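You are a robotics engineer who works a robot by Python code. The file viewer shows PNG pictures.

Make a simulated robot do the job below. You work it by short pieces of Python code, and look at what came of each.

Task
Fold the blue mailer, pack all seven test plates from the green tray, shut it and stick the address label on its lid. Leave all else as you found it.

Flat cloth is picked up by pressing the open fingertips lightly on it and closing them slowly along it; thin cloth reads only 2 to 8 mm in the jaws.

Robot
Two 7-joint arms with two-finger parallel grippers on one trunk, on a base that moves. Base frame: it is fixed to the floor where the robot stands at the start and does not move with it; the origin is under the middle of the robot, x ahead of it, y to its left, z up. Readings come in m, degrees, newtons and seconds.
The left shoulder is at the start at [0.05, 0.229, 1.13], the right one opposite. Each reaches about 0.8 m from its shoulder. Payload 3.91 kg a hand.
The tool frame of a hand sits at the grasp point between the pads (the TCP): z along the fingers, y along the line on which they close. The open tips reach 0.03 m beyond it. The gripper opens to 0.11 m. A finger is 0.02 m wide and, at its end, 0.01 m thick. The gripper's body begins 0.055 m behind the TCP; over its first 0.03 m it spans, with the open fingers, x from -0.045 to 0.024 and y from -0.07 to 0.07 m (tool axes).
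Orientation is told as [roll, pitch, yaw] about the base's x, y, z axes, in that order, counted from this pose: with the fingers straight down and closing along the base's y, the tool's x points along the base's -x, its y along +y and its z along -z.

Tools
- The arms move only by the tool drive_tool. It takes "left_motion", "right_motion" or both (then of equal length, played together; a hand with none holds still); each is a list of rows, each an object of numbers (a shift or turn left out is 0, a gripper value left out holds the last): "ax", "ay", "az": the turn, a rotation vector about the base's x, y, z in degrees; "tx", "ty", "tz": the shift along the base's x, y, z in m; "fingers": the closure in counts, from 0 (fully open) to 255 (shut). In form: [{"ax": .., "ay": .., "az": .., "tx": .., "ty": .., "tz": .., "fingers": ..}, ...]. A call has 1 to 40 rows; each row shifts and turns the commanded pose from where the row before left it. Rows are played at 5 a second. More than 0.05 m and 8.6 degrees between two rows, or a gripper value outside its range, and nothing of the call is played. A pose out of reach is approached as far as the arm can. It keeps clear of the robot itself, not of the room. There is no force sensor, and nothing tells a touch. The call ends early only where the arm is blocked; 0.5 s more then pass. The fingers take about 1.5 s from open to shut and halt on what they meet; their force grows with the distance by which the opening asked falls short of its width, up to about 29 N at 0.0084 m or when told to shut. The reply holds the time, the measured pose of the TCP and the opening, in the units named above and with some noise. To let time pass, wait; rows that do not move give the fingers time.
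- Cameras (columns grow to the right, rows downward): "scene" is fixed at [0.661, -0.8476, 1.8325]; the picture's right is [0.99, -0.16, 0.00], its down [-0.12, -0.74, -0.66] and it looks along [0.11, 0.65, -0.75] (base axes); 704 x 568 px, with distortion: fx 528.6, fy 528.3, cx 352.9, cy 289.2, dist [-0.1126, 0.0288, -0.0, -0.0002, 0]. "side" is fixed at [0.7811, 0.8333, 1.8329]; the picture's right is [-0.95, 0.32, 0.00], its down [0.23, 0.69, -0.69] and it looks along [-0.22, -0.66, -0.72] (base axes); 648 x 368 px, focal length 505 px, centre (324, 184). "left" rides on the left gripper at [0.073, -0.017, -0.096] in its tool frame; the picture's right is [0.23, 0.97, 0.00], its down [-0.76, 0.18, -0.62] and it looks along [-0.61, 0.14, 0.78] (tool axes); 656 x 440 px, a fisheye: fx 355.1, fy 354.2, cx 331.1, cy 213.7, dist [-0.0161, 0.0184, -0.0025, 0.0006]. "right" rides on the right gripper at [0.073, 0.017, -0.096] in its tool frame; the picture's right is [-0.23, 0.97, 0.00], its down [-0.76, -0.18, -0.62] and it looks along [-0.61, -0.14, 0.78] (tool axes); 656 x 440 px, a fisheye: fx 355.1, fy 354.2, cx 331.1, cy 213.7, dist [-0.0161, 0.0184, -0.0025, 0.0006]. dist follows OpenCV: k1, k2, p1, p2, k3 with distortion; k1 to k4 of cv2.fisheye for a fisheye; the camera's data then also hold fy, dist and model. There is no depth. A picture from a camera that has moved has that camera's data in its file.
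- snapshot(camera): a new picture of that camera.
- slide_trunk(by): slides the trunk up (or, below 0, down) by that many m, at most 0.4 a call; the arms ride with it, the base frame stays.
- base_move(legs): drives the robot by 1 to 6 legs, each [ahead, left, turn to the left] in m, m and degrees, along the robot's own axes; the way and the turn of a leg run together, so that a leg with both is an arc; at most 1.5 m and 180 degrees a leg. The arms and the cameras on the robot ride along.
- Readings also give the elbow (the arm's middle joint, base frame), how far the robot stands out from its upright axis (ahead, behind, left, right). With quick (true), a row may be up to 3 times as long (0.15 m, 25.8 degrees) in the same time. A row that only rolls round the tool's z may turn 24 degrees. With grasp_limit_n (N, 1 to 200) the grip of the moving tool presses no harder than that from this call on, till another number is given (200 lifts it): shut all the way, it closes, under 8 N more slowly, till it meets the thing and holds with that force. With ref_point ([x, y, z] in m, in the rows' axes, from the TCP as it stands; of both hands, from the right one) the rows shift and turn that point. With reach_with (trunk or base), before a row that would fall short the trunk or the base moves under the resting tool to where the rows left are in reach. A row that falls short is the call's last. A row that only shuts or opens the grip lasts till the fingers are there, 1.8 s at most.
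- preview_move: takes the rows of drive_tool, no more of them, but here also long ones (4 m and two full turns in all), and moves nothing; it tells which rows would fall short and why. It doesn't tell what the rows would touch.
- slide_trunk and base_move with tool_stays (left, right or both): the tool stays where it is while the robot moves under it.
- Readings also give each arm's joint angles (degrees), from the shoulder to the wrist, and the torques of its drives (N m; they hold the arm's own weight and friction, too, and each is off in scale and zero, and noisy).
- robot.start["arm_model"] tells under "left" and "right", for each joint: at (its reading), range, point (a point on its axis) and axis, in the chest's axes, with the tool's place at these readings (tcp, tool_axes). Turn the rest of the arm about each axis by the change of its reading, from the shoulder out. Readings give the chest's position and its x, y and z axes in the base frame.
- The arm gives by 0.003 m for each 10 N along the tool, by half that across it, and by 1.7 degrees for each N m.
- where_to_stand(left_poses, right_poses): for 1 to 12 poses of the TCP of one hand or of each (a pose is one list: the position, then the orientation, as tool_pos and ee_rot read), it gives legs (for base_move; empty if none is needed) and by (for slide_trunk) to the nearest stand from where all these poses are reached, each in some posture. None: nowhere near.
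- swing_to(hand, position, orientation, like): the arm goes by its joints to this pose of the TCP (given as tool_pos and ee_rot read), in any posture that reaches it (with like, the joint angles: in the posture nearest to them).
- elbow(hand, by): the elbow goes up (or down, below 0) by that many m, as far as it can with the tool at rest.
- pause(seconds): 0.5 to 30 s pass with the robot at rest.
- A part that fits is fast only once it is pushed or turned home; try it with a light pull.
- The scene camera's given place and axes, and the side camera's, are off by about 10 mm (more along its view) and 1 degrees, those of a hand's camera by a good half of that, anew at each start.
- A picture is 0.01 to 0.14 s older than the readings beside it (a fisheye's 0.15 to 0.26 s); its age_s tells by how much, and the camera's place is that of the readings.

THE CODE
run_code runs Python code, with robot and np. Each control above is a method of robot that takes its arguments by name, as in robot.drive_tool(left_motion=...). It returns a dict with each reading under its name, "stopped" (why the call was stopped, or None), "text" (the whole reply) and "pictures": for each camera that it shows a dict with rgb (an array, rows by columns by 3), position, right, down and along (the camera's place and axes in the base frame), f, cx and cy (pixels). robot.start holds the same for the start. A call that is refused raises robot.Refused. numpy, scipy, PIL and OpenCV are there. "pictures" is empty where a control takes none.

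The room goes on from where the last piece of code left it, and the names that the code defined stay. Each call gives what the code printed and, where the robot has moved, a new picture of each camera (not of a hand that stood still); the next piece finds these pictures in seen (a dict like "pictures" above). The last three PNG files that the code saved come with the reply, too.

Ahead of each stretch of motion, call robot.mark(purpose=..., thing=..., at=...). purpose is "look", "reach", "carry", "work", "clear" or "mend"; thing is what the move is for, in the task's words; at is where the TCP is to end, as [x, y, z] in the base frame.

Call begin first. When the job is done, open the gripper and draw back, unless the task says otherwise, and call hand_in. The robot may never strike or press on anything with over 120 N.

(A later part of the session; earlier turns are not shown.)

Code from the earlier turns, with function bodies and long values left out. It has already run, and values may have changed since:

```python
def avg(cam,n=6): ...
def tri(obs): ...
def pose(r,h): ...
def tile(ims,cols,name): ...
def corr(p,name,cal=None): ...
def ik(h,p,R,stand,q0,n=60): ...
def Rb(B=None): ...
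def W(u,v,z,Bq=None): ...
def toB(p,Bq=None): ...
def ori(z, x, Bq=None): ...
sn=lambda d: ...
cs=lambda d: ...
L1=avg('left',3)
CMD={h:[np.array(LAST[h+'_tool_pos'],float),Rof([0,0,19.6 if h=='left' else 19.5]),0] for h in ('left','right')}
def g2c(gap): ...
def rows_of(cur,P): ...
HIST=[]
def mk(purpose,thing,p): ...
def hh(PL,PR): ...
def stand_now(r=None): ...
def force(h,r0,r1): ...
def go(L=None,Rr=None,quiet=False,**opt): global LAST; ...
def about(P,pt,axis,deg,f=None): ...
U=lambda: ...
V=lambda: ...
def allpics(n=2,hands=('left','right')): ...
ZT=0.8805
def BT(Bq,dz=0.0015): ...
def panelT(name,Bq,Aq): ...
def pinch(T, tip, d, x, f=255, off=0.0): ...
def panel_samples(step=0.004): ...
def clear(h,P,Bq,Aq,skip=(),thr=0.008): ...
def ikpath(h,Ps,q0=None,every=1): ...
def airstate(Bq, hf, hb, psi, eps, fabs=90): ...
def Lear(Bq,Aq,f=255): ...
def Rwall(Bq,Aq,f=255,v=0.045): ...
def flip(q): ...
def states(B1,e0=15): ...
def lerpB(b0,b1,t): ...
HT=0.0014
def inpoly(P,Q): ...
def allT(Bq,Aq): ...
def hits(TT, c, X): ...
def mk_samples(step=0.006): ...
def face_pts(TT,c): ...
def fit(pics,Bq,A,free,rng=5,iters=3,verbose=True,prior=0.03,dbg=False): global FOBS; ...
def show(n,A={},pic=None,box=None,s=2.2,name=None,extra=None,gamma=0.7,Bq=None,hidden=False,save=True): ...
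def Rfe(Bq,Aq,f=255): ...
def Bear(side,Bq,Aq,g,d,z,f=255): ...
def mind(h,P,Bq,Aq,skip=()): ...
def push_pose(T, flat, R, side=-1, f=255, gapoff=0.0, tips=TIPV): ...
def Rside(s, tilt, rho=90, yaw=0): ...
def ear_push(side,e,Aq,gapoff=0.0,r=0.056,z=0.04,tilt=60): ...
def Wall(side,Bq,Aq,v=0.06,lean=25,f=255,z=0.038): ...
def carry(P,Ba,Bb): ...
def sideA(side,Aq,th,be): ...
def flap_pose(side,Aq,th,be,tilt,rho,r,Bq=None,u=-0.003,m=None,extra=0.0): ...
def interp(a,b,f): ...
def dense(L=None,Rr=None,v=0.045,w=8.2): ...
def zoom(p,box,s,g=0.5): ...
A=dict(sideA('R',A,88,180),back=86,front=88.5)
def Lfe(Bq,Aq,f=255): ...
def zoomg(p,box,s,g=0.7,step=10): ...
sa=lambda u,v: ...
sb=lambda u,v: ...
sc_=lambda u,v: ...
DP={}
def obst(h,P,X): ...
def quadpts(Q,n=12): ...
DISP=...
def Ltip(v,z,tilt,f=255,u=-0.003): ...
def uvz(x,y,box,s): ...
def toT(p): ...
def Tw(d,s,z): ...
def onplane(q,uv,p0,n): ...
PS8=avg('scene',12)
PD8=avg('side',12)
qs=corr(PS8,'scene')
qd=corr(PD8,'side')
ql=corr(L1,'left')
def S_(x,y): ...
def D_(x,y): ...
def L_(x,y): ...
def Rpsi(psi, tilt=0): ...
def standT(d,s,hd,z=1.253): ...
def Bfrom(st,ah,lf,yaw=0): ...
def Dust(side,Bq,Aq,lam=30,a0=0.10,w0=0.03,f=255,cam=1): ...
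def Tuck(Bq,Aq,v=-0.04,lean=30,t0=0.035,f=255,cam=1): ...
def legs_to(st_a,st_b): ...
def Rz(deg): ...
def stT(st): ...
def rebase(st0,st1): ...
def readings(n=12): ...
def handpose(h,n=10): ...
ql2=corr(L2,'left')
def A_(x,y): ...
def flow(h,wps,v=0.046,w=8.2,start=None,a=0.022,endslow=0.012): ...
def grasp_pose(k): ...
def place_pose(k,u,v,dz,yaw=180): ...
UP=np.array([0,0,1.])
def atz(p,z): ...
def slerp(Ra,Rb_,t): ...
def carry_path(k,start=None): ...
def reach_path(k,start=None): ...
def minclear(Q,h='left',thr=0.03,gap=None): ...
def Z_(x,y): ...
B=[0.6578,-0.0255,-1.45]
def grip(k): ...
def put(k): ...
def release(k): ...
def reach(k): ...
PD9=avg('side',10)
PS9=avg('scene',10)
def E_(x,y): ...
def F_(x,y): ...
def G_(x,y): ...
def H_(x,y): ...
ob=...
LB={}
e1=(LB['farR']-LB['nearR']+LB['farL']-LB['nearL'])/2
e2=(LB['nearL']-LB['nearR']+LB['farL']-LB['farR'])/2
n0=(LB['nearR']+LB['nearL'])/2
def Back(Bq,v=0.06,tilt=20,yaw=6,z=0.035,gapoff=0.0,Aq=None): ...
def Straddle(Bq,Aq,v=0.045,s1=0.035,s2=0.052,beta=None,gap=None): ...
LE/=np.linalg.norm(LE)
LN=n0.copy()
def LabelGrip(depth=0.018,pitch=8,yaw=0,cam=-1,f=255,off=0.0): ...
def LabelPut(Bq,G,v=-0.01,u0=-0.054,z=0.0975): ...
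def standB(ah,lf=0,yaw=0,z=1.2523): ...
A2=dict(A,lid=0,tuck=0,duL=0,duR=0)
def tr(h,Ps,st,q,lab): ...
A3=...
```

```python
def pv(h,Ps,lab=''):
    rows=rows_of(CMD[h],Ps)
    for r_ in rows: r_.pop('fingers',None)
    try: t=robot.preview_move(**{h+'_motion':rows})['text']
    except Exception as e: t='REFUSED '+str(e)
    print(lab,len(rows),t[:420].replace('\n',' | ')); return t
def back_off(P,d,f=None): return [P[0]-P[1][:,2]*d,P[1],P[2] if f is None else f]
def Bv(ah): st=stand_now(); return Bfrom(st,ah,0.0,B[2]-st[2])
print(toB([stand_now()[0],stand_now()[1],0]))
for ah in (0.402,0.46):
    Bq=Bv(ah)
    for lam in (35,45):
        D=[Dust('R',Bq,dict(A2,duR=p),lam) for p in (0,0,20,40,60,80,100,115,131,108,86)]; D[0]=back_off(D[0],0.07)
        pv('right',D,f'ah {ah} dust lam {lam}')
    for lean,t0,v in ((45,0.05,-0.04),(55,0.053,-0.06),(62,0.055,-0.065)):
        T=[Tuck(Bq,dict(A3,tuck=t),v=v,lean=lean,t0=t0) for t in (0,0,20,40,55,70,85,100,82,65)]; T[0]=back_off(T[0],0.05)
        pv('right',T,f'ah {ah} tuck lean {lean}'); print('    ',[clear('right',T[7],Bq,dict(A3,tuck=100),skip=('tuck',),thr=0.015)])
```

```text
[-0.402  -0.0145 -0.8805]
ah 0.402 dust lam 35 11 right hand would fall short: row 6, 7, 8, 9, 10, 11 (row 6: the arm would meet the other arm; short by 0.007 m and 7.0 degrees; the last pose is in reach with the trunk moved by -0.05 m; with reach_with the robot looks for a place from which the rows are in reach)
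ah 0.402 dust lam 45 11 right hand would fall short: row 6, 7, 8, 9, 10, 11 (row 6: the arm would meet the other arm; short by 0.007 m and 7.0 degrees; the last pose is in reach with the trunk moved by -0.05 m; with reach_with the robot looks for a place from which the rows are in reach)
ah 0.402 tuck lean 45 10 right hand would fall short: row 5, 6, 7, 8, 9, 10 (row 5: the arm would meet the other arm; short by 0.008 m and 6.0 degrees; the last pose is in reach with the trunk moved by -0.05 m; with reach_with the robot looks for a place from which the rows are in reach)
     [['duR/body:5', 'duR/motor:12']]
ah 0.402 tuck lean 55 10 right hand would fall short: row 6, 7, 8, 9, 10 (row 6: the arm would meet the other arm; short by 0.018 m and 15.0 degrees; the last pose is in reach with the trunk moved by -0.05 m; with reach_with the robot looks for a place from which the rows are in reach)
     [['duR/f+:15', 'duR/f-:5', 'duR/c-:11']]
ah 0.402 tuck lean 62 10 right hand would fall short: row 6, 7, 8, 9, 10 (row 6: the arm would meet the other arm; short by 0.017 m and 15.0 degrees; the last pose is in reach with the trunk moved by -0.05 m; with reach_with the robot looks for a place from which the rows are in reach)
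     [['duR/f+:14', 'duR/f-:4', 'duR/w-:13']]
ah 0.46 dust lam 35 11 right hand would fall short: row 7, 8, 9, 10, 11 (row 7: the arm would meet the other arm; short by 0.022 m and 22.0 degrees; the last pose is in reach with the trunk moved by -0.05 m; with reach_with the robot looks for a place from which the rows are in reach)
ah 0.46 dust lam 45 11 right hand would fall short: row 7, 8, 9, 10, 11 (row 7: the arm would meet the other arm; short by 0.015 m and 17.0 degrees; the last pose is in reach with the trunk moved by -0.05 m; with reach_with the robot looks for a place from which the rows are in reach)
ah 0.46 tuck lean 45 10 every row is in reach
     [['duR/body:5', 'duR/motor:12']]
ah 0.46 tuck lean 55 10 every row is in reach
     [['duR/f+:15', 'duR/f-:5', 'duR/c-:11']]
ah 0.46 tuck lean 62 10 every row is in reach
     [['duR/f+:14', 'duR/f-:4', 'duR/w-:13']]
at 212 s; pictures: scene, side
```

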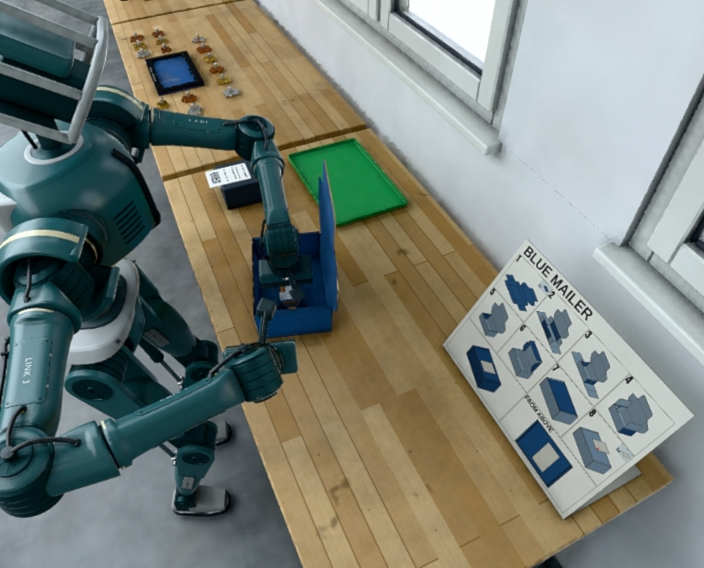

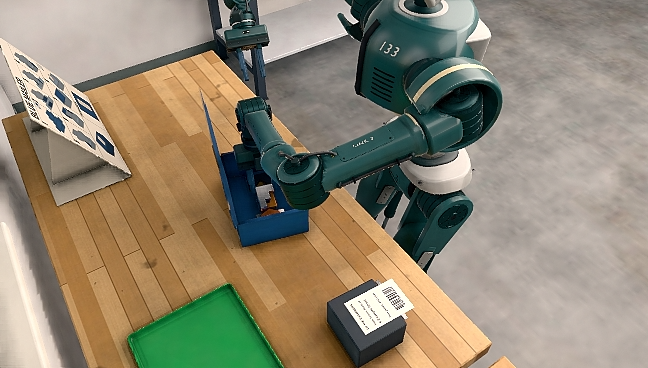

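```python
def pv2(PL,PR,lab=''):
    n=max(len(PL),len(PR)); PL=PL+[PL[-1]]*(n-len(PL)); PR=PR+[PR[-1]]*(n-len(PR)); kw={}
    for h,P in (('left',PL),('right',PR)):
        rows=rows_of(CMD[h],P)
        for r_ in rows: r_.pop('fingers',None)
        kw[h+'_motion']=rows
    try: t=robot.preview_move(**kw)['text']
    except Exception as e: t='REFUSED '+str(e)
    print(lab,n,t[:330].replace('\n',' | ')); return t
Lup=[CMD['left'][0]+UP*0.1,CMD['left'][1],0]
for ah in (0.402,0.43,0.46):
    Bq=Bv(ah)
    for lam in (35,45):
        Lp=back_off(Dust('L',Bq,A2,lam),0.1)
        D=[Dust('R',Bq,dict(A2,duR=p),lam) for p in (0,0,0,0,20,40,60,80,100,115,131,108,86)]; D[0]=D[1]=D[2]=back_off(D[0],0.07)
        pv2([Lup,Lp],D,f'ah {ah} dustR lam {lam}')
        D=[Dust('L',Bq,dict(A2,duL=p),lam) for p in (0,20,40,60,80,100,115,131,108,86)]
        pv2([Lup,Lp]+D,[Dust('R',Bq,A2,lam)],f'ah {ah} dustL lam {lam}')
    for lean,t0,v in ((45,0.05,-0.04),(55,0.053,-0.06)):
        T=[Tuck(Bq,dict(A3,tuck=t),v=v,lean=lean,t0=t0) for t in (0,0,0,20,40,55,70,85,100,82,65)]; T[0]=T[1]=back_off(T[0],0.05)
        pv2([Lup,Lp,Back(Bq)],T,f'ah {ah} tuck lean {lean}')
```

```text
ah 0.402 dustR lam 35 13 every row is in reach
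ah 0.402 dustL lam 35 12 every row is in reach
ah 0.402 dustR lam 45 13 every row is in reach
ah 0.402 dustL lam 45 12 every row is in reach
ah 0.402 tuck lean 45 11 every row is in reach
ah 0.402 tuck lean 55 11 every row is in reach
ah 0.43 dustR lam 35 13 every row is in reach
ah 0.43 dustL lam 35 12 every row is in reach
ah 0.43 dustR lam 45 13 every row is in reach
ah 0.43 dustL lam 45 12 every row is in reach
ah 0.43 tuck lean 45 11 every row is in reach
ah 0.43 tuck lean 55 11 every row is in reach
ah 0.46 dustR lam 35 13 every row is in reach
ah 0.46 dustL lam 35 12 every row is in reach
ah 0.46 dustR lam 45 13 every row is in reach
ah 0.46 dustL lam 45 12 every row is in reach
ah 0.46 tuck lean 45 11 every row is in reach
ah 0.46 tuck lean 55 11 every row is in reach
at 212 s; pictures: scene, side
```

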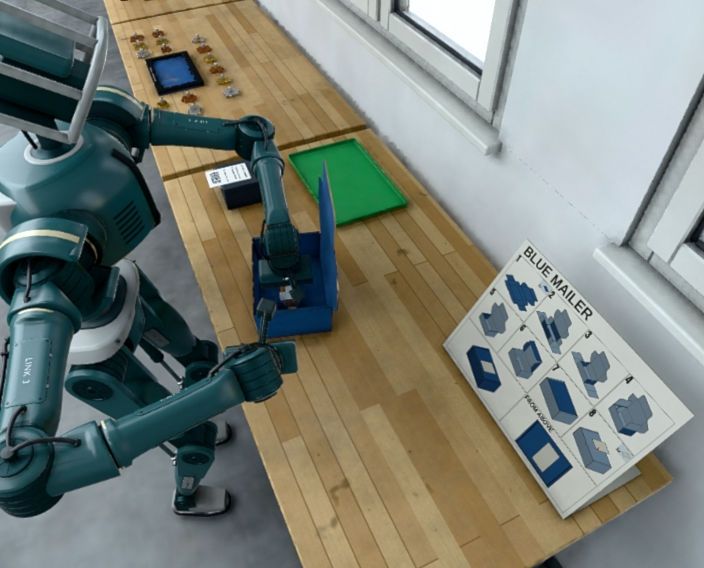

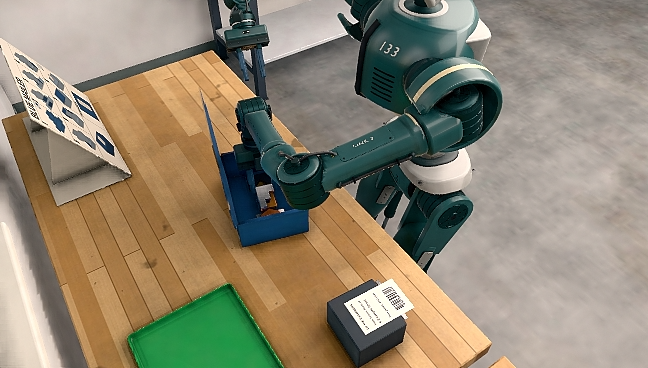

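```python
A.update(lid=0,tuck=0,duL=0,duR=0)
def DU(side,ph,f=255,Aq=None): a=dict(Aq or A); a['du'+side]=ph; return Dust(side,B,a,35,0.092,0.035,f)
fo3=g2c(0.032)
stL=[CMD['left'][0],CMD['left'][1],g2c(0.056)]
DL=DU('L',0,fo3); DR=DU('R',0,fo3)
PL=flow('left',[(atz(stL[0],0.15),stL[1],None,0.035),(W(-0.015,0.16,0.19),slerp(stL[1],DL[1],0.5),None,0.06),(W(0.03,0.265,0.25),slerp(stL[1],DL[1],0.9),fo3,0.04),(back_off(DL,0.085)[0],DL[1],fo3,0.025),(DL[0],DL[1],fo3)],start=stL)
PR=flow('right',[(back_off(DR,0.10)[0],DR[1],fo3,0.035),(DR[0],DR[1],fo3)],v=0.03)
print(len(PL),len(PR))
PR=[CMD['right']]*(len(PL)-len(PR))+PR
for a,b in zip(PL,PR): print(toB(a[0]).round(3),clear('left',a,B,A,thr=0.015),clear('right',b,B,A,thr=0.015),hh(a,b))
for ph in (90,110,131): print(ph,clear('left',DU('L',ph),B,dict(A,duL=ph),skip=('duL',),thr=0.025),hh(DU('L',ph),DU('R',0)))
```

```text
15 10
[-0.006 -0.031  0.072] [] [] ('f+', 0.119)
[-0.006 -0.031  0.113] [] [] ('f+', 0.123)
[-0.007 -0.014  0.151] [] [] ('f+', 0.152)
[-0.009  0.029  0.163] [] [] ('f+', 0.21)
[-0.011  0.072  0.172] [] [] ('f+', 0.269)
[-0.013  0.115  0.181] [] [] ('f+', 0.32)
[-0.009  0.156  0.194] [] [] ('f+', 0.37)
[-0.     0.193  0.209] [] [] ('f-', 0.415)
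[0.013 0.225 0.227] [] [] ('f-', 0.435)
[0.031 0.252 0.243] [] [] ('f-', 0.45)
[0.071 0.247 0.244] [] [] ('f-', 0.426)
[0.093 0.22  0.228] [] [] ('f-', 0.374)
[0.092 0.194 0.21 ] ['duL/f+:14', 'duL/f-:14'] ['duR/f+:14', 'duR/f-:14'] ('f+', 0.326)
[0.091 0.177 0.198] ['duL/f+:14', 'duL/f-:14', 'duL/w+:14', 'duL/w-:14'] ['duR/f+:14', 'duR/f-:14', 'duR/w+:14', 'duR/w-:14'] ('f+', 0.292)
[0.091 0.168 0.191] ['duL/f+:14', 'duL/f-:14', 'duL/w+:14', 'duL/w-:14'] ['duR/f+:14', 'duR/f-:14', 'duR/w+:14', 'duR/w-:14'] ('f+', 0.275)
90 ['duL/c+:19', 'duL/c-:19'] ('f-', 0.202)
110 ['lid/f+:23', 'duL/c+:19', 'duL/c-:19'] ('f-', 0.16)
131 ['lid/f+:14', 'lid/f-:21', 'lid/body:22', 'tuck/body:20', 'duL/c+:19', 'duL/c-:19'] ('f-', 0.117)
at 212 s; pictures: none, as the robot has not moved
```

```python
release('stepped')
mk('reach','dust flaps of the mailer lid',DL[0])
r=go(*dense(PL,PR))
PP=allpics(4)
tile([show('left',A,pic=PP['left'],s=1.3,save=False),show('right',A,pic=PP['right'],s=1.3,save=False)],2,'a.png')
tile([zoom(PP['scene'],(230,150,380,350),4,0.55),zoom(PP['side'],(185,80,335,260),4.4,0.55)],2,'b.png')
```

```text
open 0.056 t 213.0
t 216.4
 left  tcpB [0.0919 0.1652 0.1916] err(mm) [ 0.8 -2.4  0.2] rot [-0.1  0.  -0.1] gap 0.0318 q [66, 56, -66, 89, -53, 69, -67] tq [11.7, 4.53, 7.42, 2.24, 0.69, -0.22, 0.04]
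 right tcpB [ 0.0918 -0.1662  0.1914] err(mm) [0.7 1.3 0. ] rot [-0.3  0.2  0.4] gap 0.0321 q [92, 52, -104, 89, -33, 56, -76] tq [14.05, -0.11, 6.24, -0.04, 0.61, -0.13, 0.01]
at 216 s; pictures: scene, right, left, side, a.png, b.png
```

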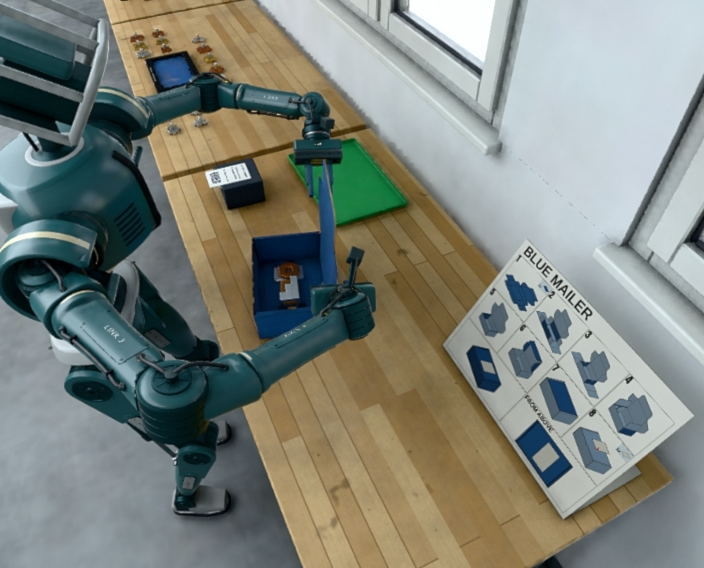

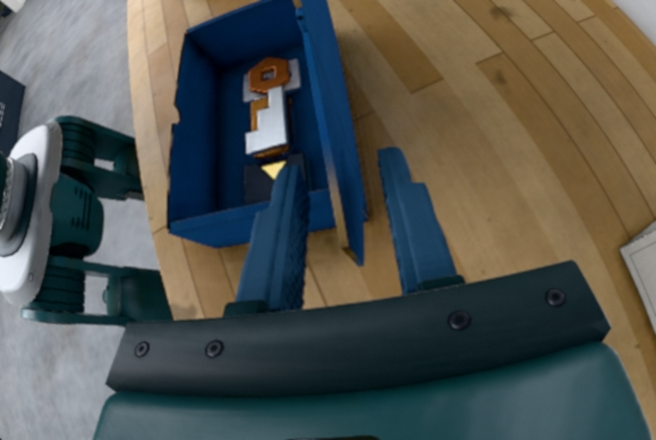

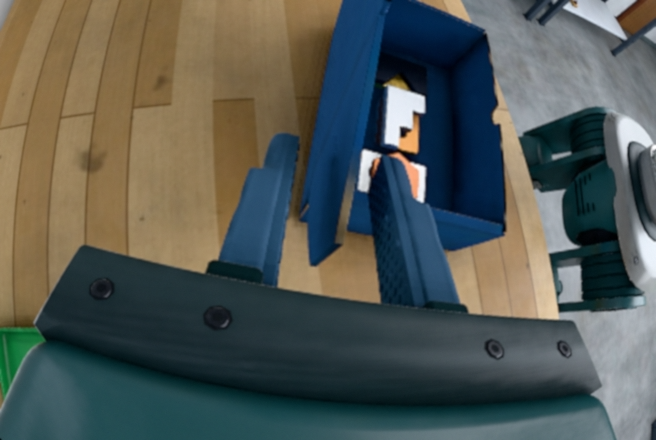

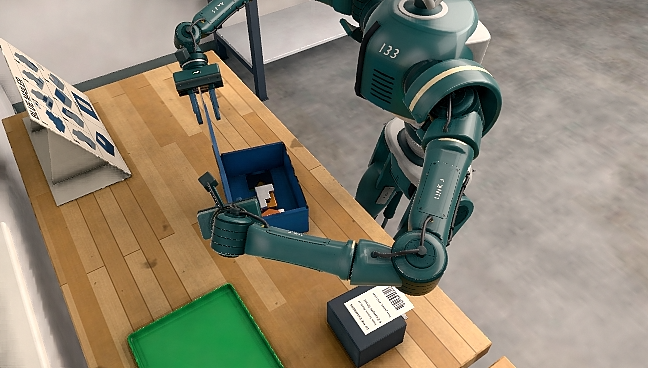

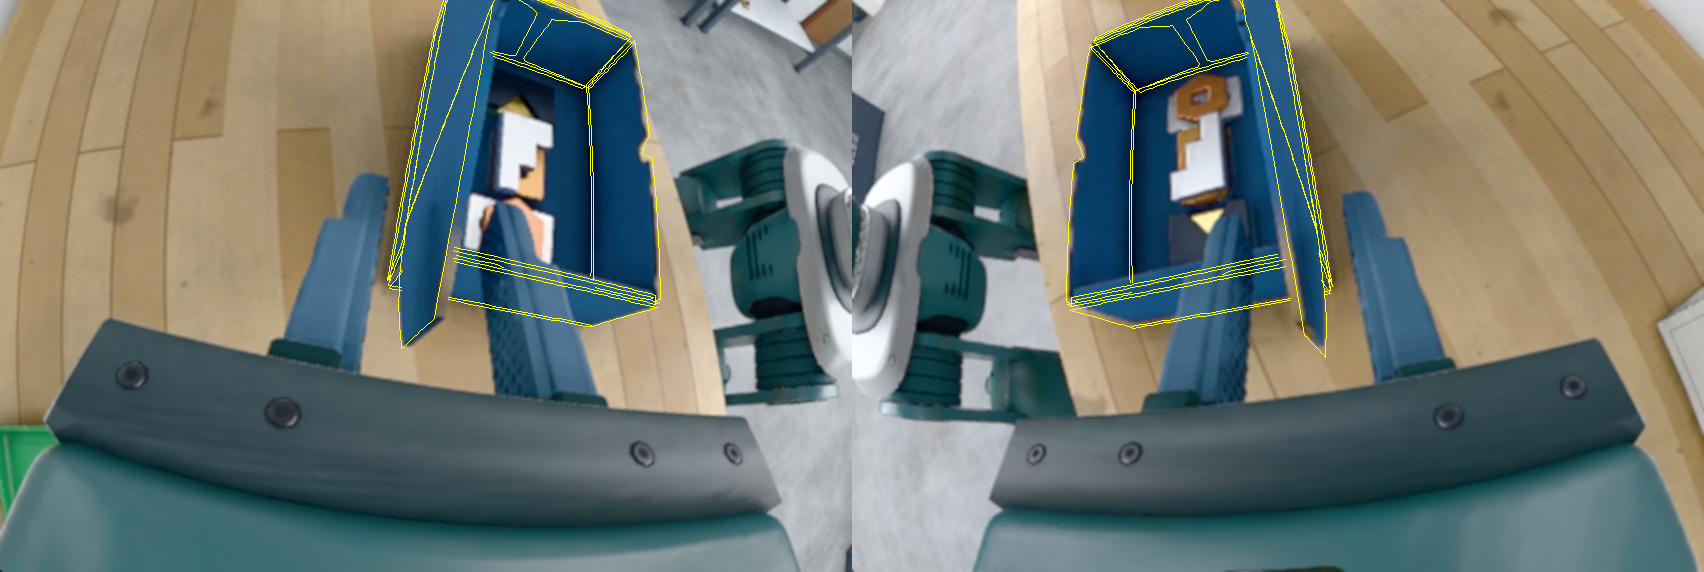

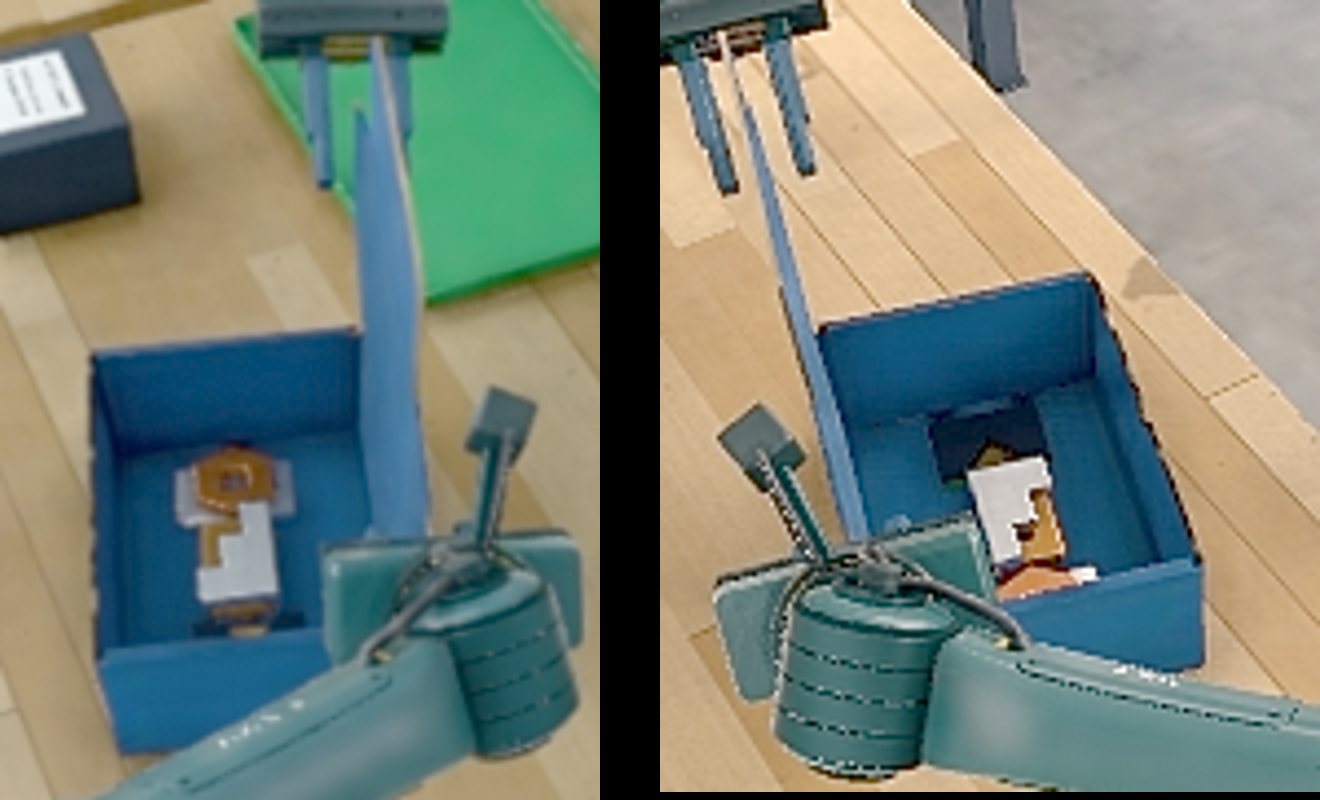

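```python
Bf,Af=fit(PP,B,A,['x','y','th','front','back','outL','outR','lid'])
Bf2,Af2=fit({k:PP[k] for k in('left','right')},B,A,['x','y','th','front','back','lid'])
print(B)
tile([show('left',A,pic=PP['left'],box=(280,0,520,290),s=3.3,save=False),show('right',A,pic=PP['right'],box=(150,0,390,290),s=3.3,save=False)],2,'a.png')
e=[ (pose(r_,'left')[0]-c_['left'][0])@Rb() for r_,c_ in HIST if r_['time_s']>143]
print(np.mean(e,0)*1000,np.std(e,0)*1000)
e=[ (pose(r_,'right')[0]-c_['right'][0])@Rb() for r_,c_ in HIST if r_['time_s']>143]
print(np.mean(e,0)*1000,np.std(e,0)*1000)
```

```text
fit [0.6576, -0.0239, -1.3402] {'front': 88.0, 'back': 83.9, 'feR': 90.0, 'beL': 90.0, 'beR': 90.0, 'outR': 89.6, 'ridR': 90.0, 'inR': 90.0, 'feL': 90.0, 'outL': 89.9, 'ridL': 90.0, 'inL': 90.0, 'lid': 3.8, 'tuck': 0.0, 'duL': 0.0, 'duR': 0.0} n {'scene': 270, 'side': 257, 'left': 236, 'right': 258} med 0.79 sd {'x': 0.1, 'y': 0.2, 'th': 0.2, 'front': 0.2, 'back': 0.0, 'outL': 0.3, 'outR': 0.4, 'lid': 0.1}
fit [0.6576, -0.0234, -1.4001] {'front': 90.4, 'back': 83.9, 'feR': 90.0, 'beL': 90.0, 'beR': 90.0, 'outR': 89.0, 'ridR': 90.0, 'inR': 90.0, 'feL': 90.0, 'outL': 89.0, 'ridL': 90.0, 'inL': 90.0, 'lid': 4.0, 'tuck': 0.0, 'duL': 0.0, 'duR': 0.0} n {'left': 228, 'right': 251} med 0.56 sd {'x': 0.1, 'y': 0.2, 'th': 0.2, 'front': 0.2, 'back': 0.1, 'lid': 0.3}
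[0.6578, -0.0255, -1.45]
[ 0.3697 -0.685  -0.4634] [1.0788 1.2532 0.7988]
[-1.3451  0.914   0.4568] [0.692  0.114  0.1427]
at 216 s; pictures: a.png
```

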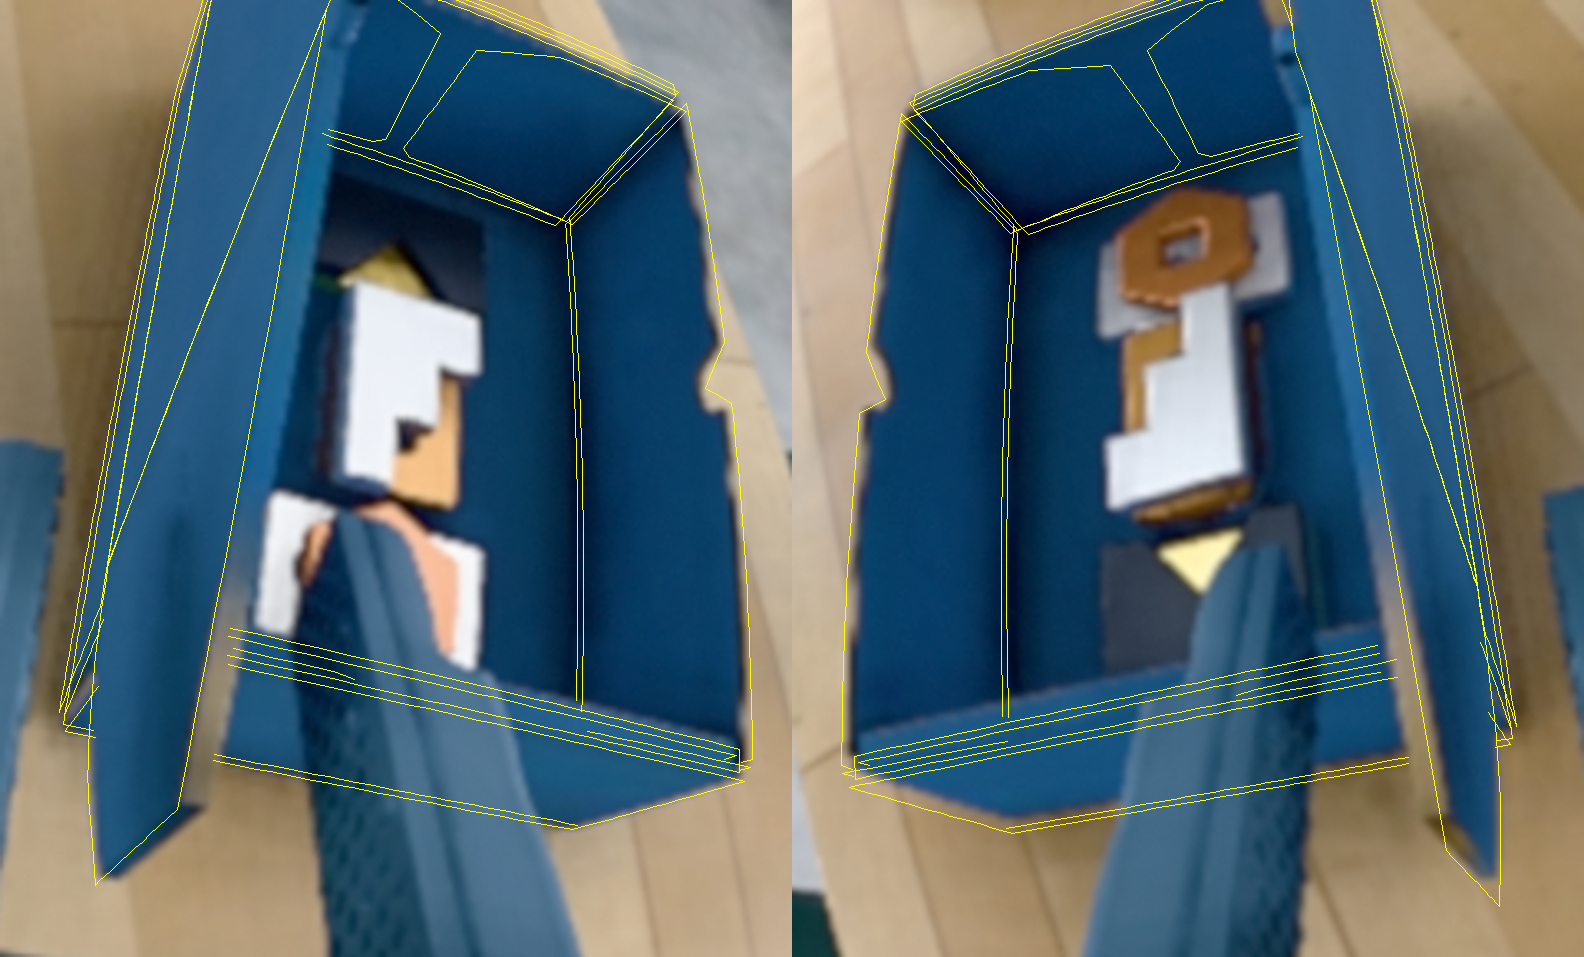

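```python
Bcmd=list(B); B=[0.6576,-0.0237,-1.40]
def crease_axis(side,dv=0.0):
    s=1 if side=='L' else -1; T=panelT('lid',Bcmd,A)
    return (T@np.array([0.25,s*0.108+dv,0,1]))[:3],T[:3,0]*s
def ease_angles(a0,a1,step=8.0):
    n=int(np.ceil(abs(a1-a0)/step))+1; t=np.arange(1,n+1)/n
    ramp=np.ones(n); ramp[0]=0.55; ramp[-1]=0.45; c=np.cumsum(ramp)/ramp.sum(); return a0+(a1-a0)*c
ptL,axL=crease_axis('L',0.0018+0.0007)
PL0=[CMD['left'][0],CMD['left'][1],255]; PR0=[CMD['right'][0],CMD['right'][1],255]
chk=about(PL0,ptL,axL,90); print(toB(chk[0]).round(4),toB(DU('L',90)[0]).round(4))
angs=list(ease_angles(0,134))+list(ease_angles(134,88))
QL=[about(PL0,ptL,axL,a) for a in angs]
print(np.round(angs))
pv2(QL,[PR0]*len(QL),'fold')
mk('work','left dust flap of the mailer lid',QL[-1][0])
r0=go([PL0],[PR0])
```

```text
[0.0345 0.1087 0.1948] [0.0316 0.108  0.195 ]
[  4.  12.  20.  28.  36.  44.  52.  60.  67.  75.  83.  91.  99. 107. 115. 123. 130. 134. 130. 122. 114. 107.  99.  91.  88.]
fold 25 every row is in reach
t 217.2
 left  tcpB [0.0928 0.1635 0.1916] err(mm) [ 1.3 -2.2  0.2] rot [-0.  -0.1 -0.2] gap 0.0026 q [66, 56, -66, 88, -53, 69, -67] tq [11.61, 4.53, 7.5, 2.06, 0.75, -0.16, -0.02]
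 right tcpB [ 0.092  -0.1681  0.1914] err(mm) [0.8 1.3 0. ] rot [-0.2  0.1  0.3] gap 0.0023 q [92, 52, -104, 89, -33, 56, -76] tq [14.15, -0.15, 6.17, 0.07, 0.67, -0.03, 0.0]
at 217 s; pictures: scene, right, left, side
```

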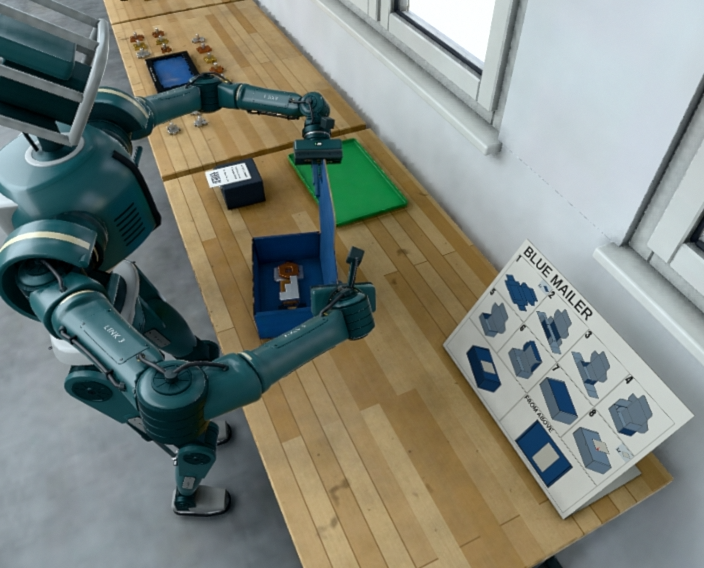

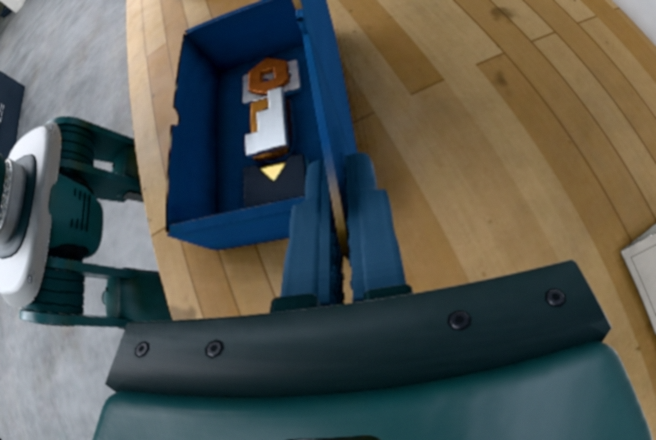

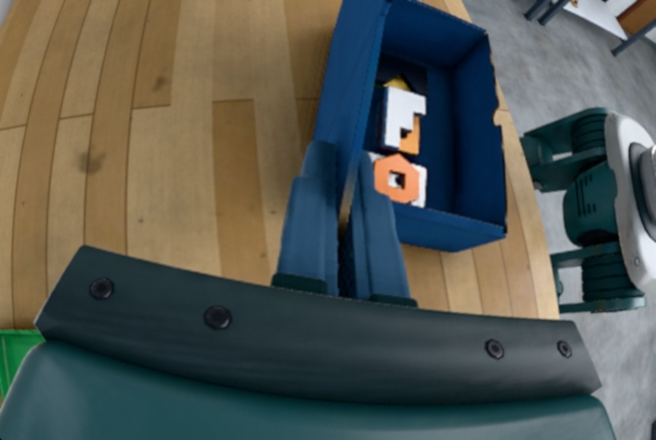

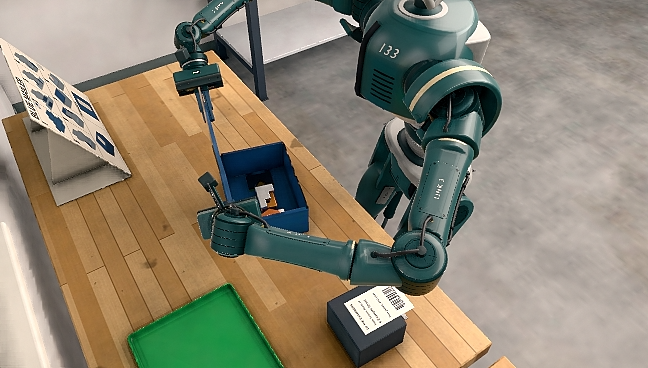

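```python
ptL,axL=crease_axis('L',0.0018+0.0013)
QL=[about(PL0,ptL,axL,a) for a in ease_angles(0,134)]
r=go(QL,None)
print(force('right',r0,r))
A['duL']=134
PP=allpics(2)
tile([show('left',A,pic=PP['left'],s=1.3,save=False),show('right',A,pic=PP['right'],s=1.3,save=False)],2,'a.png')
```

```text
t 221.3
 left  tcpB [0.0516 0.07   0.1954] err(mm) [ 0.7 -0.   1.6] rot [ 0.  -0.6 -0.6] gap 0.0021 q [97, 11, -107, 108, -121, 115, 136] tq [11.87, 3.2, 5.33, 0.22, -0.09, 0.68, 0.17]
 right tcpB [ 0.0909 -0.1694  0.1927] err(mm) [-0.3  0.   1.3] rot [-0.1 -0.   0.1] gap 0.0022 q [93, 52, -105, 89, -32, 55, -77] tq [13.36, 0.0, 6.5, -0.63, 0.66, 0.17, 0.0]
[ 0.6  1.2 -0.5]
at 221 s; pictures: scene, left, side, a.png
```

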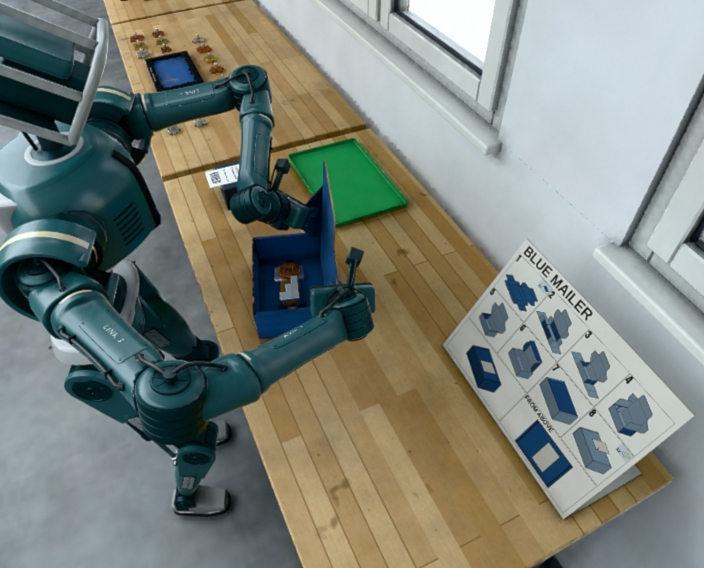

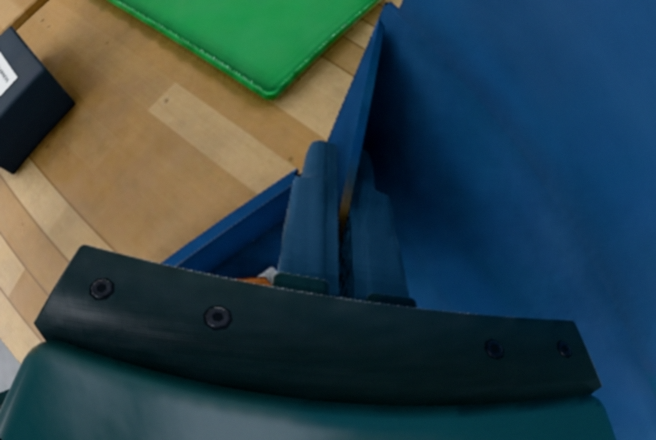

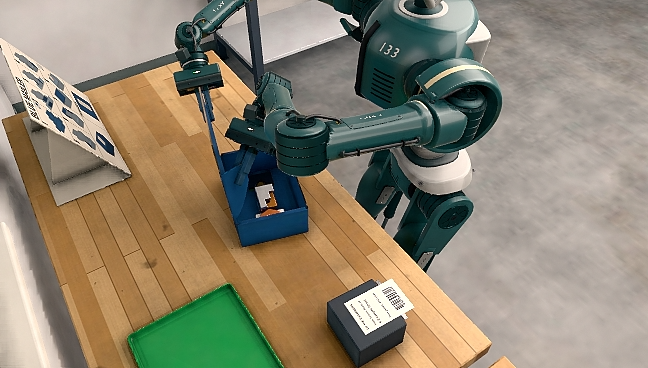

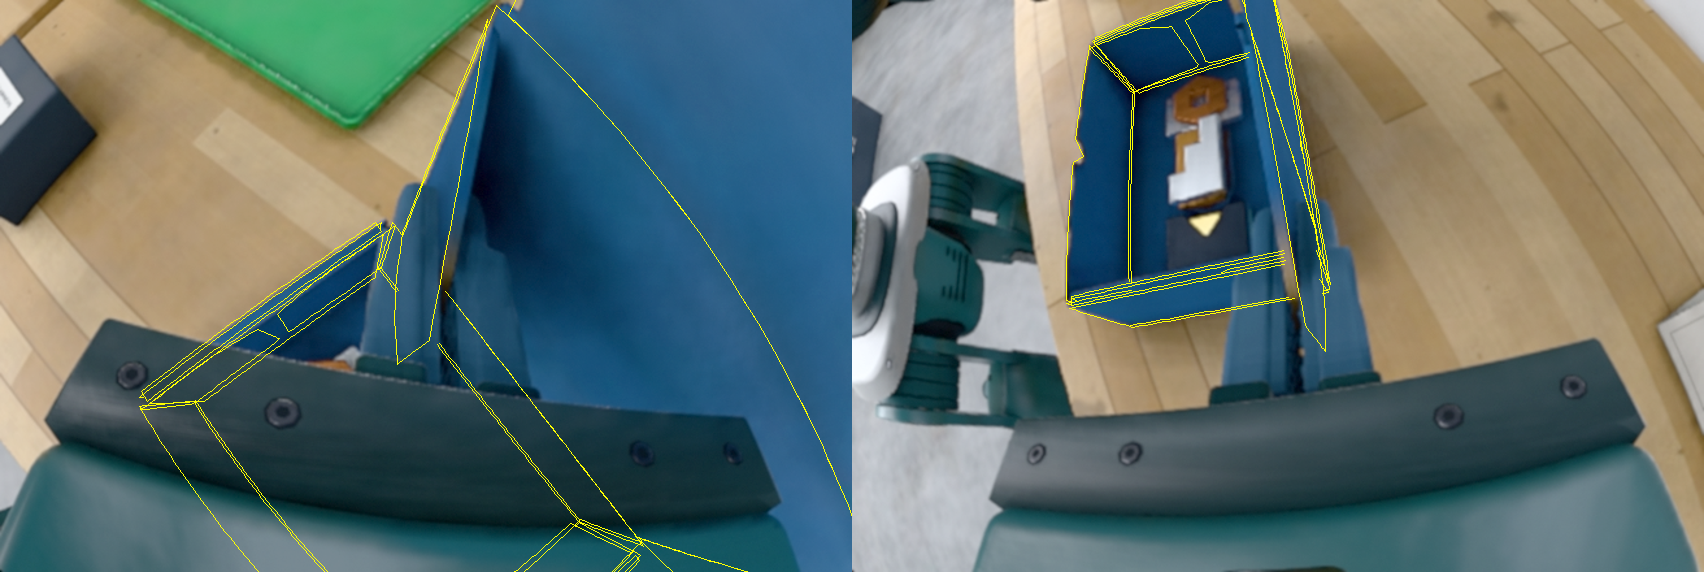

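```python
TRAY=np.array([Tw(d,s,ZT+0.016) for d in np.linspace(0.375,0.607,25) for s in (-0.032,0.33)]+[Tw(d,s,ZT+0.016) for s in np.linspace(-0.032,0.33,37) for d in (0.375,0.607)])
A['duL']=88
QL=[about(PL0,ptL,axL,a) for a in ease_angles(134,88)]
Pe=QL[-1]; QL2=[[Pe[0],Pe[1],g2c(0.014)],[Pe[0]-Pe[1][:,2]*0.004,Pe[1],g2c(0.026)]]
BS=Back(B,v=0.06,tilt=24,yaw=12,z=0.04,gapoff=0.001)
print('backstop',toB(BS[0]).round(4),clear('left',BS,B,A,thr=0.012),obst('left',BS,TRAY))
pre=back_off(BS,0.085); pre[0]=pre[0]+U()*0.012+UP*0.01
QL3=flow('left',[(back_off(Pe,0.08)[0],Pe[1],g2c(0.026),0.03),(W(-0.005,0.235,0.20),slerp(Pe[1],BS[1],0.55),255,0.05),(pre[0],BS[1],255,0.035),(BS[0],BS[1],255)],start=QL2[-1])
for p in QL2+QL3: print(toB(p[0]).round(3),clear('left',p,B,A,thr=0.015),obst('left',p,TRAY)[1],obst('left',p,DISP)[1])
pv2(QL+QL2+QL3,[CMD['right']])
print(ikpath('left',QL+QL3)[::3])
```

```text
backstop [0.1009 0.0871 0.0479] ['back/f+:1', 'back/f-:11', 'back/w+:4', 'back/c+:7', 'lid/c+:12', 'beL/f+:11', 'beL/w+:11', 'beL/c+:7'] ('motor', 0.035)
[0.035 0.111 0.195] ['duL/f+:4', 'duL/f-:7', 'duL/w+:4', 'duL/w-:7'] 0.187 0.221
[0.032 0.111 0.197] ['duL/f+:10', 'duL/f-:13', 'duL/w+:10', 'duL/w-:13'] 0.187 0.222
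[0.015 0.112 0.211] ['duL/f+:10', 'duL/f-:13', 'duL/w+:11', 'duL/w-:13'] 0.205 0.227
[-0.016  0.116  0.235] ['duL/f+:15'] 0.238 0.236
[-0.023  0.134  0.237] [] 0.238 0.221
[-0.021  0.151  0.231] [] 0.228 0.203
[-0.017  0.168  0.224] [] 0.219 0.187
[-0.014  0.186  0.218] [] 0.21 0.172
[-0.01   0.202  0.211] [] 0.202 0.158
[-0.004  0.214  0.203] [] 0.191 0.142
[0.007 0.221 0.192] [] 0.178 0.131
[0.022 0.22  0.178] [] 0.161 0.123
[0.045 0.208 0.16 ] [] 0.138 0.117
[0.068 0.196 0.141] [] 0.112 0.117
[0.091 0.183 0.123] [] 0.089 0.123
[0.114 0.169 0.103] [] 0.069 0.141
[0.12  0.139 0.079] [] 0.044 0.16
[0.111 0.113 0.063] ['back/f+:10', 'back/w+:13', 'lid/w+:14'] 0.038 0.168
[0.104 0.096 0.053] ['back/f+:4', 'back/f-:14', 'back/w+:7', 'back/c+:15', 'lid/w+:13', 'beL/f+:13', 'beL/w+:12', 'duL/w+:14'] 0.036 0.171
[0.101 0.087 0.048] ['back/f+:1', 'back/f-:11', 'back/w+:4', 'back/w-:14', 'back/c+:7', 'lid/w+:13', 'lid/c+:12', 'beL/f+:11', 'beL/w+:11', 'beL/c+:7', 'duL/w+:14', 'duL/c+:12', 'outL/c+:13', 'outL/body:13', 'ridL/body:13'] 0.035 0.17
 27 left hand would fall short: row 11, 12, 13, 14, 15 (row 11: joint 4 at its end (1 is at the shoulder); short by 0.026 m and 1.0 degrees; another posture of the arm reaches the last pose; with reach_with the robot looks for a place from which the rows are in reach)
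[([111, 7, -120, 112, -111, 100, 142], np.float64(0.0)), ([108, 24, -118, 129, -133, 94, 127], np.float64(0.0)), ([94, 44, -106, 137, -150, 85, 100], np.float64(0.0)), ([93, 61, -97, 143, -145, 81, 88], np.float64(0.1201)), ([65, 88, -75, 143, -130, 34, 42], np.float64(0.0226)), ([54, 89, -69, 124, -52, 28, -52], np.float64(0.0)), ([50, 65, -63, 94, -43, 56, -79], np.float64(0.0)), ([57, 37, -67, 57, -45, 80, -99], np.float64(0.0)), ([53, 34, -68, 62, -48, 72, -98], np.float64(0.0))]
at 221 s; pictures: scene, side
```

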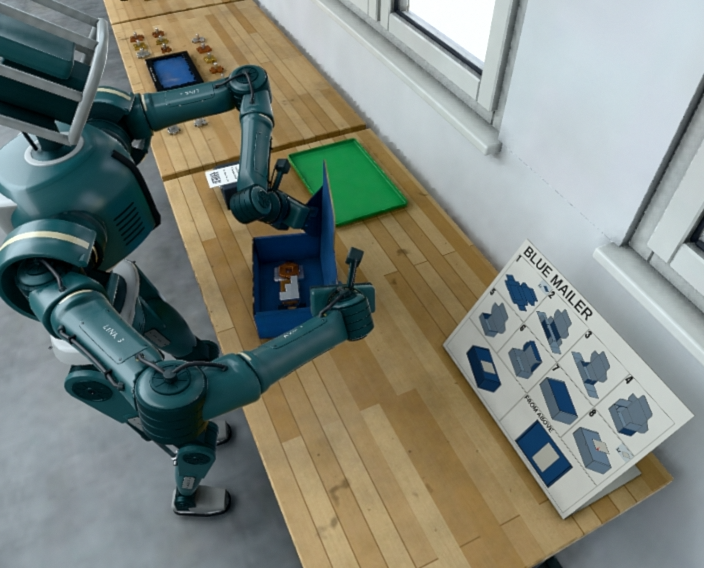

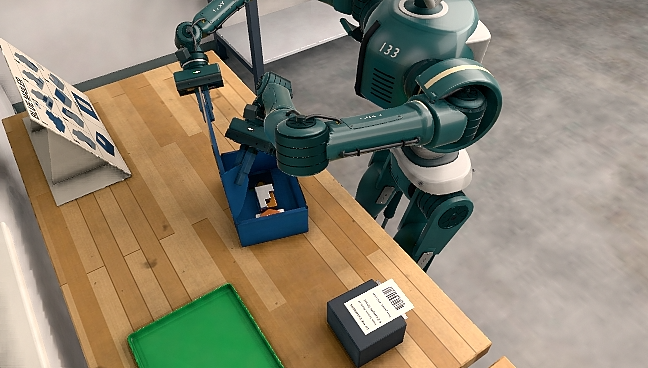

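```python
QL2=[[Pe[0],Pe[1],g2c(0.014)],[Pe[0]+UP*0.004,Pe[1],g2c(0.026)]]
QL3=flow('left',[(Pe[0]+UP*0.078,Pe[1],g2c(0.026),0.018),(W(0.05,0.235,0.235),slerp(Pe[1],BS[1],0.62),g2c(0.01),0.05),(pre[0],BS[1],255,0.035),(BS[0],BS[1],255)],start=QL2[-1])
for p in QL2+QL3: print(toB(p[0]).round(3),clear('left',p,B,A,thr=0.012),obst('left',p,TRAY)[1],obst('left',p,DISP)[1])
pv2(QL+QL2+QL3,[CMD['right']])
print(ikpath('left',QL+QL3)[::3])
```

```text
[0.035 0.111 0.195] ['duL/f+:4', 'duL/f-:7', 'duL/w+:4', 'duL/w-:7'] 0.187 0.221
[0.035 0.111 0.199] ['duL/f+:10', 'duL/w+:10'] 0.188 0.224
[0.035 0.111 0.221] ['duL/f+:10'] 0.206 0.238
[0.035 0.112 0.262] [] 0.242 0.267
[0.037 0.128 0.268] [] 0.243 0.258
[0.039 0.144 0.263] [] 0.234 0.243
[0.041 0.16  0.258] [] 0.227 0.232
[0.043 0.175 0.253] [] 0.22 0.218
[0.045 0.191 0.248] [] 0.214 0.204
[0.048 0.205 0.242] [] 0.207 0.192
[0.052 0.216 0.233] [] 0.198 0.182
[0.059 0.221 0.219] [] 0.184 0.168
[0.07  0.216 0.198] [] 0.163 0.157
[0.087 0.201 0.168] [] 0.135 0.146
[0.103 0.186 0.139] [] 0.106 0.139
[0.119 0.17  0.108] [] 0.074 0.148
[0.12  0.14  0.079] [] 0.045 0.16
[0.111 0.114 0.064] ['back/f+:10'] 0.038 0.168
[0.104 0.096 0.053] ['back/f+:4', 'back/w+:7'] 0.036 0.171
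[0.101 0.087 0.048] ['back/f+:1', 'back/f-:11', 'back/w+:4', 'back/c+:7', 'lid/c+:12', 'beL/f+:11', 'beL/w+:11', 'beL/c+:7'] 0.035 0.17
 27 every row is in reach
[([111, 7, -120, 112, -111, 100, 142], np.float64(0.0)), ([108, 24, -118, 129, -133, 94, 127], np.float64(0.0)), ([94, 44, -106, 137, -150, 85, 100], np.float64(0.0)), ([98, 56, -93, 140, -136, 76, 82], np.float64(0.0)), ([75, 78, -75, 135, -118, 42, 36], np.float64(0.0)), ([63, 82, -68, 117, -58, 37, -41], np.float64(0.0)), ([55, 63, -63, 90, -43, 60, -76], np.float64(0.0)), ([57, 37, -68, 57, -45, 80, -99], np.float64(0.0)), ([53, 34, -68, 62, -48, 72, -98], np.float64(0.0))]
at 221 s; pictures: scene, side
```

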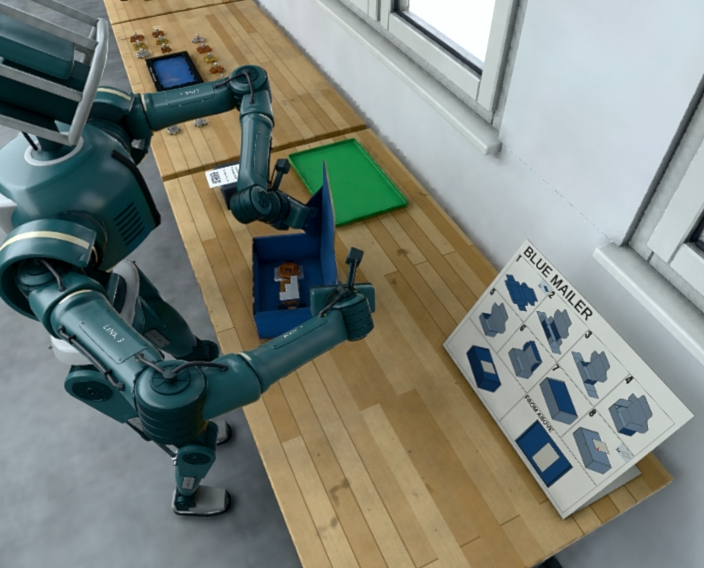

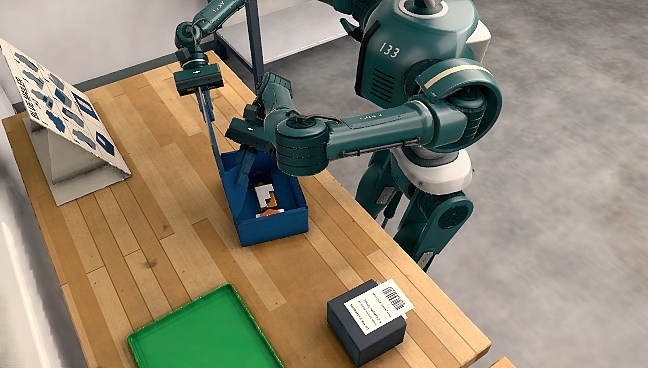

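```python
mk('work','left dust flap of the mailer lid',QL[-1][0])
r=go(QL+[[Pe[0],Pe[1],g2c(0.014)],[Pe[0],Pe[1],g2c(0.028)]],None)
PP=allpics(3)
Bf,Af=fit(PP,B,A,['x','y','th','duL','back','lid'])
tile([show('left',A,pic=PP['left'],box=(200,0,480,320),s=3,save=False),show('right',A,pic=PP['right'],box=(150,0,430,320),s=3,save=False)],2,'a.png')
```

```text
t 223.6
 left  tcpB [0.0361 0.1098 0.1953] err(mm) [ 1.  -1.4  0.5] rot [ 0.1 -0.2 -0.4] gap 0.0279 q [106, 40, -120, 137, -149, 79, 110] tq [10.13, 0.41, 6.11, 0.7, -0.64, 0.43, 0.0]
 right tcpB [ 0.0912 -0.1694  0.1926] err(mm) [-0.   0.   1.2] rot [-0.2 -0.  -0. ] gap 0.0022 q [92, 52, -105, 89, -32, 55, -77] tq [14.14, -0.06, 6.29, -0.4, 0.67, 0.06, 0.02]
fit [0.6579, -0.0245, -1.8298] {'front': 87.4, 'back': 84.7, 'feR': 90.0, 'beL': 90.0, 'beR': 90.0, 'outR': 89.0, 'ridR': 90.0, 'inR': 90.0, 'feL': 90.0, 'outL': 89.0, 'ridL': 90.0, 'inL': 90.0, 'lid': 2.7, 'tuck': 0.0, 'duL': 85.4, 'duR': 0.0} n {'scene': 239, 'side': 322, 'left': 115, 'right': 211} med 0.66 sd {'x': 0.1, 'y': 0.2, 'th': 0.2, 'duL': 1.0, 'back': 0.2, 'lid': 0.3}
at 224 s; pictures: scene, left, side, a.png
```

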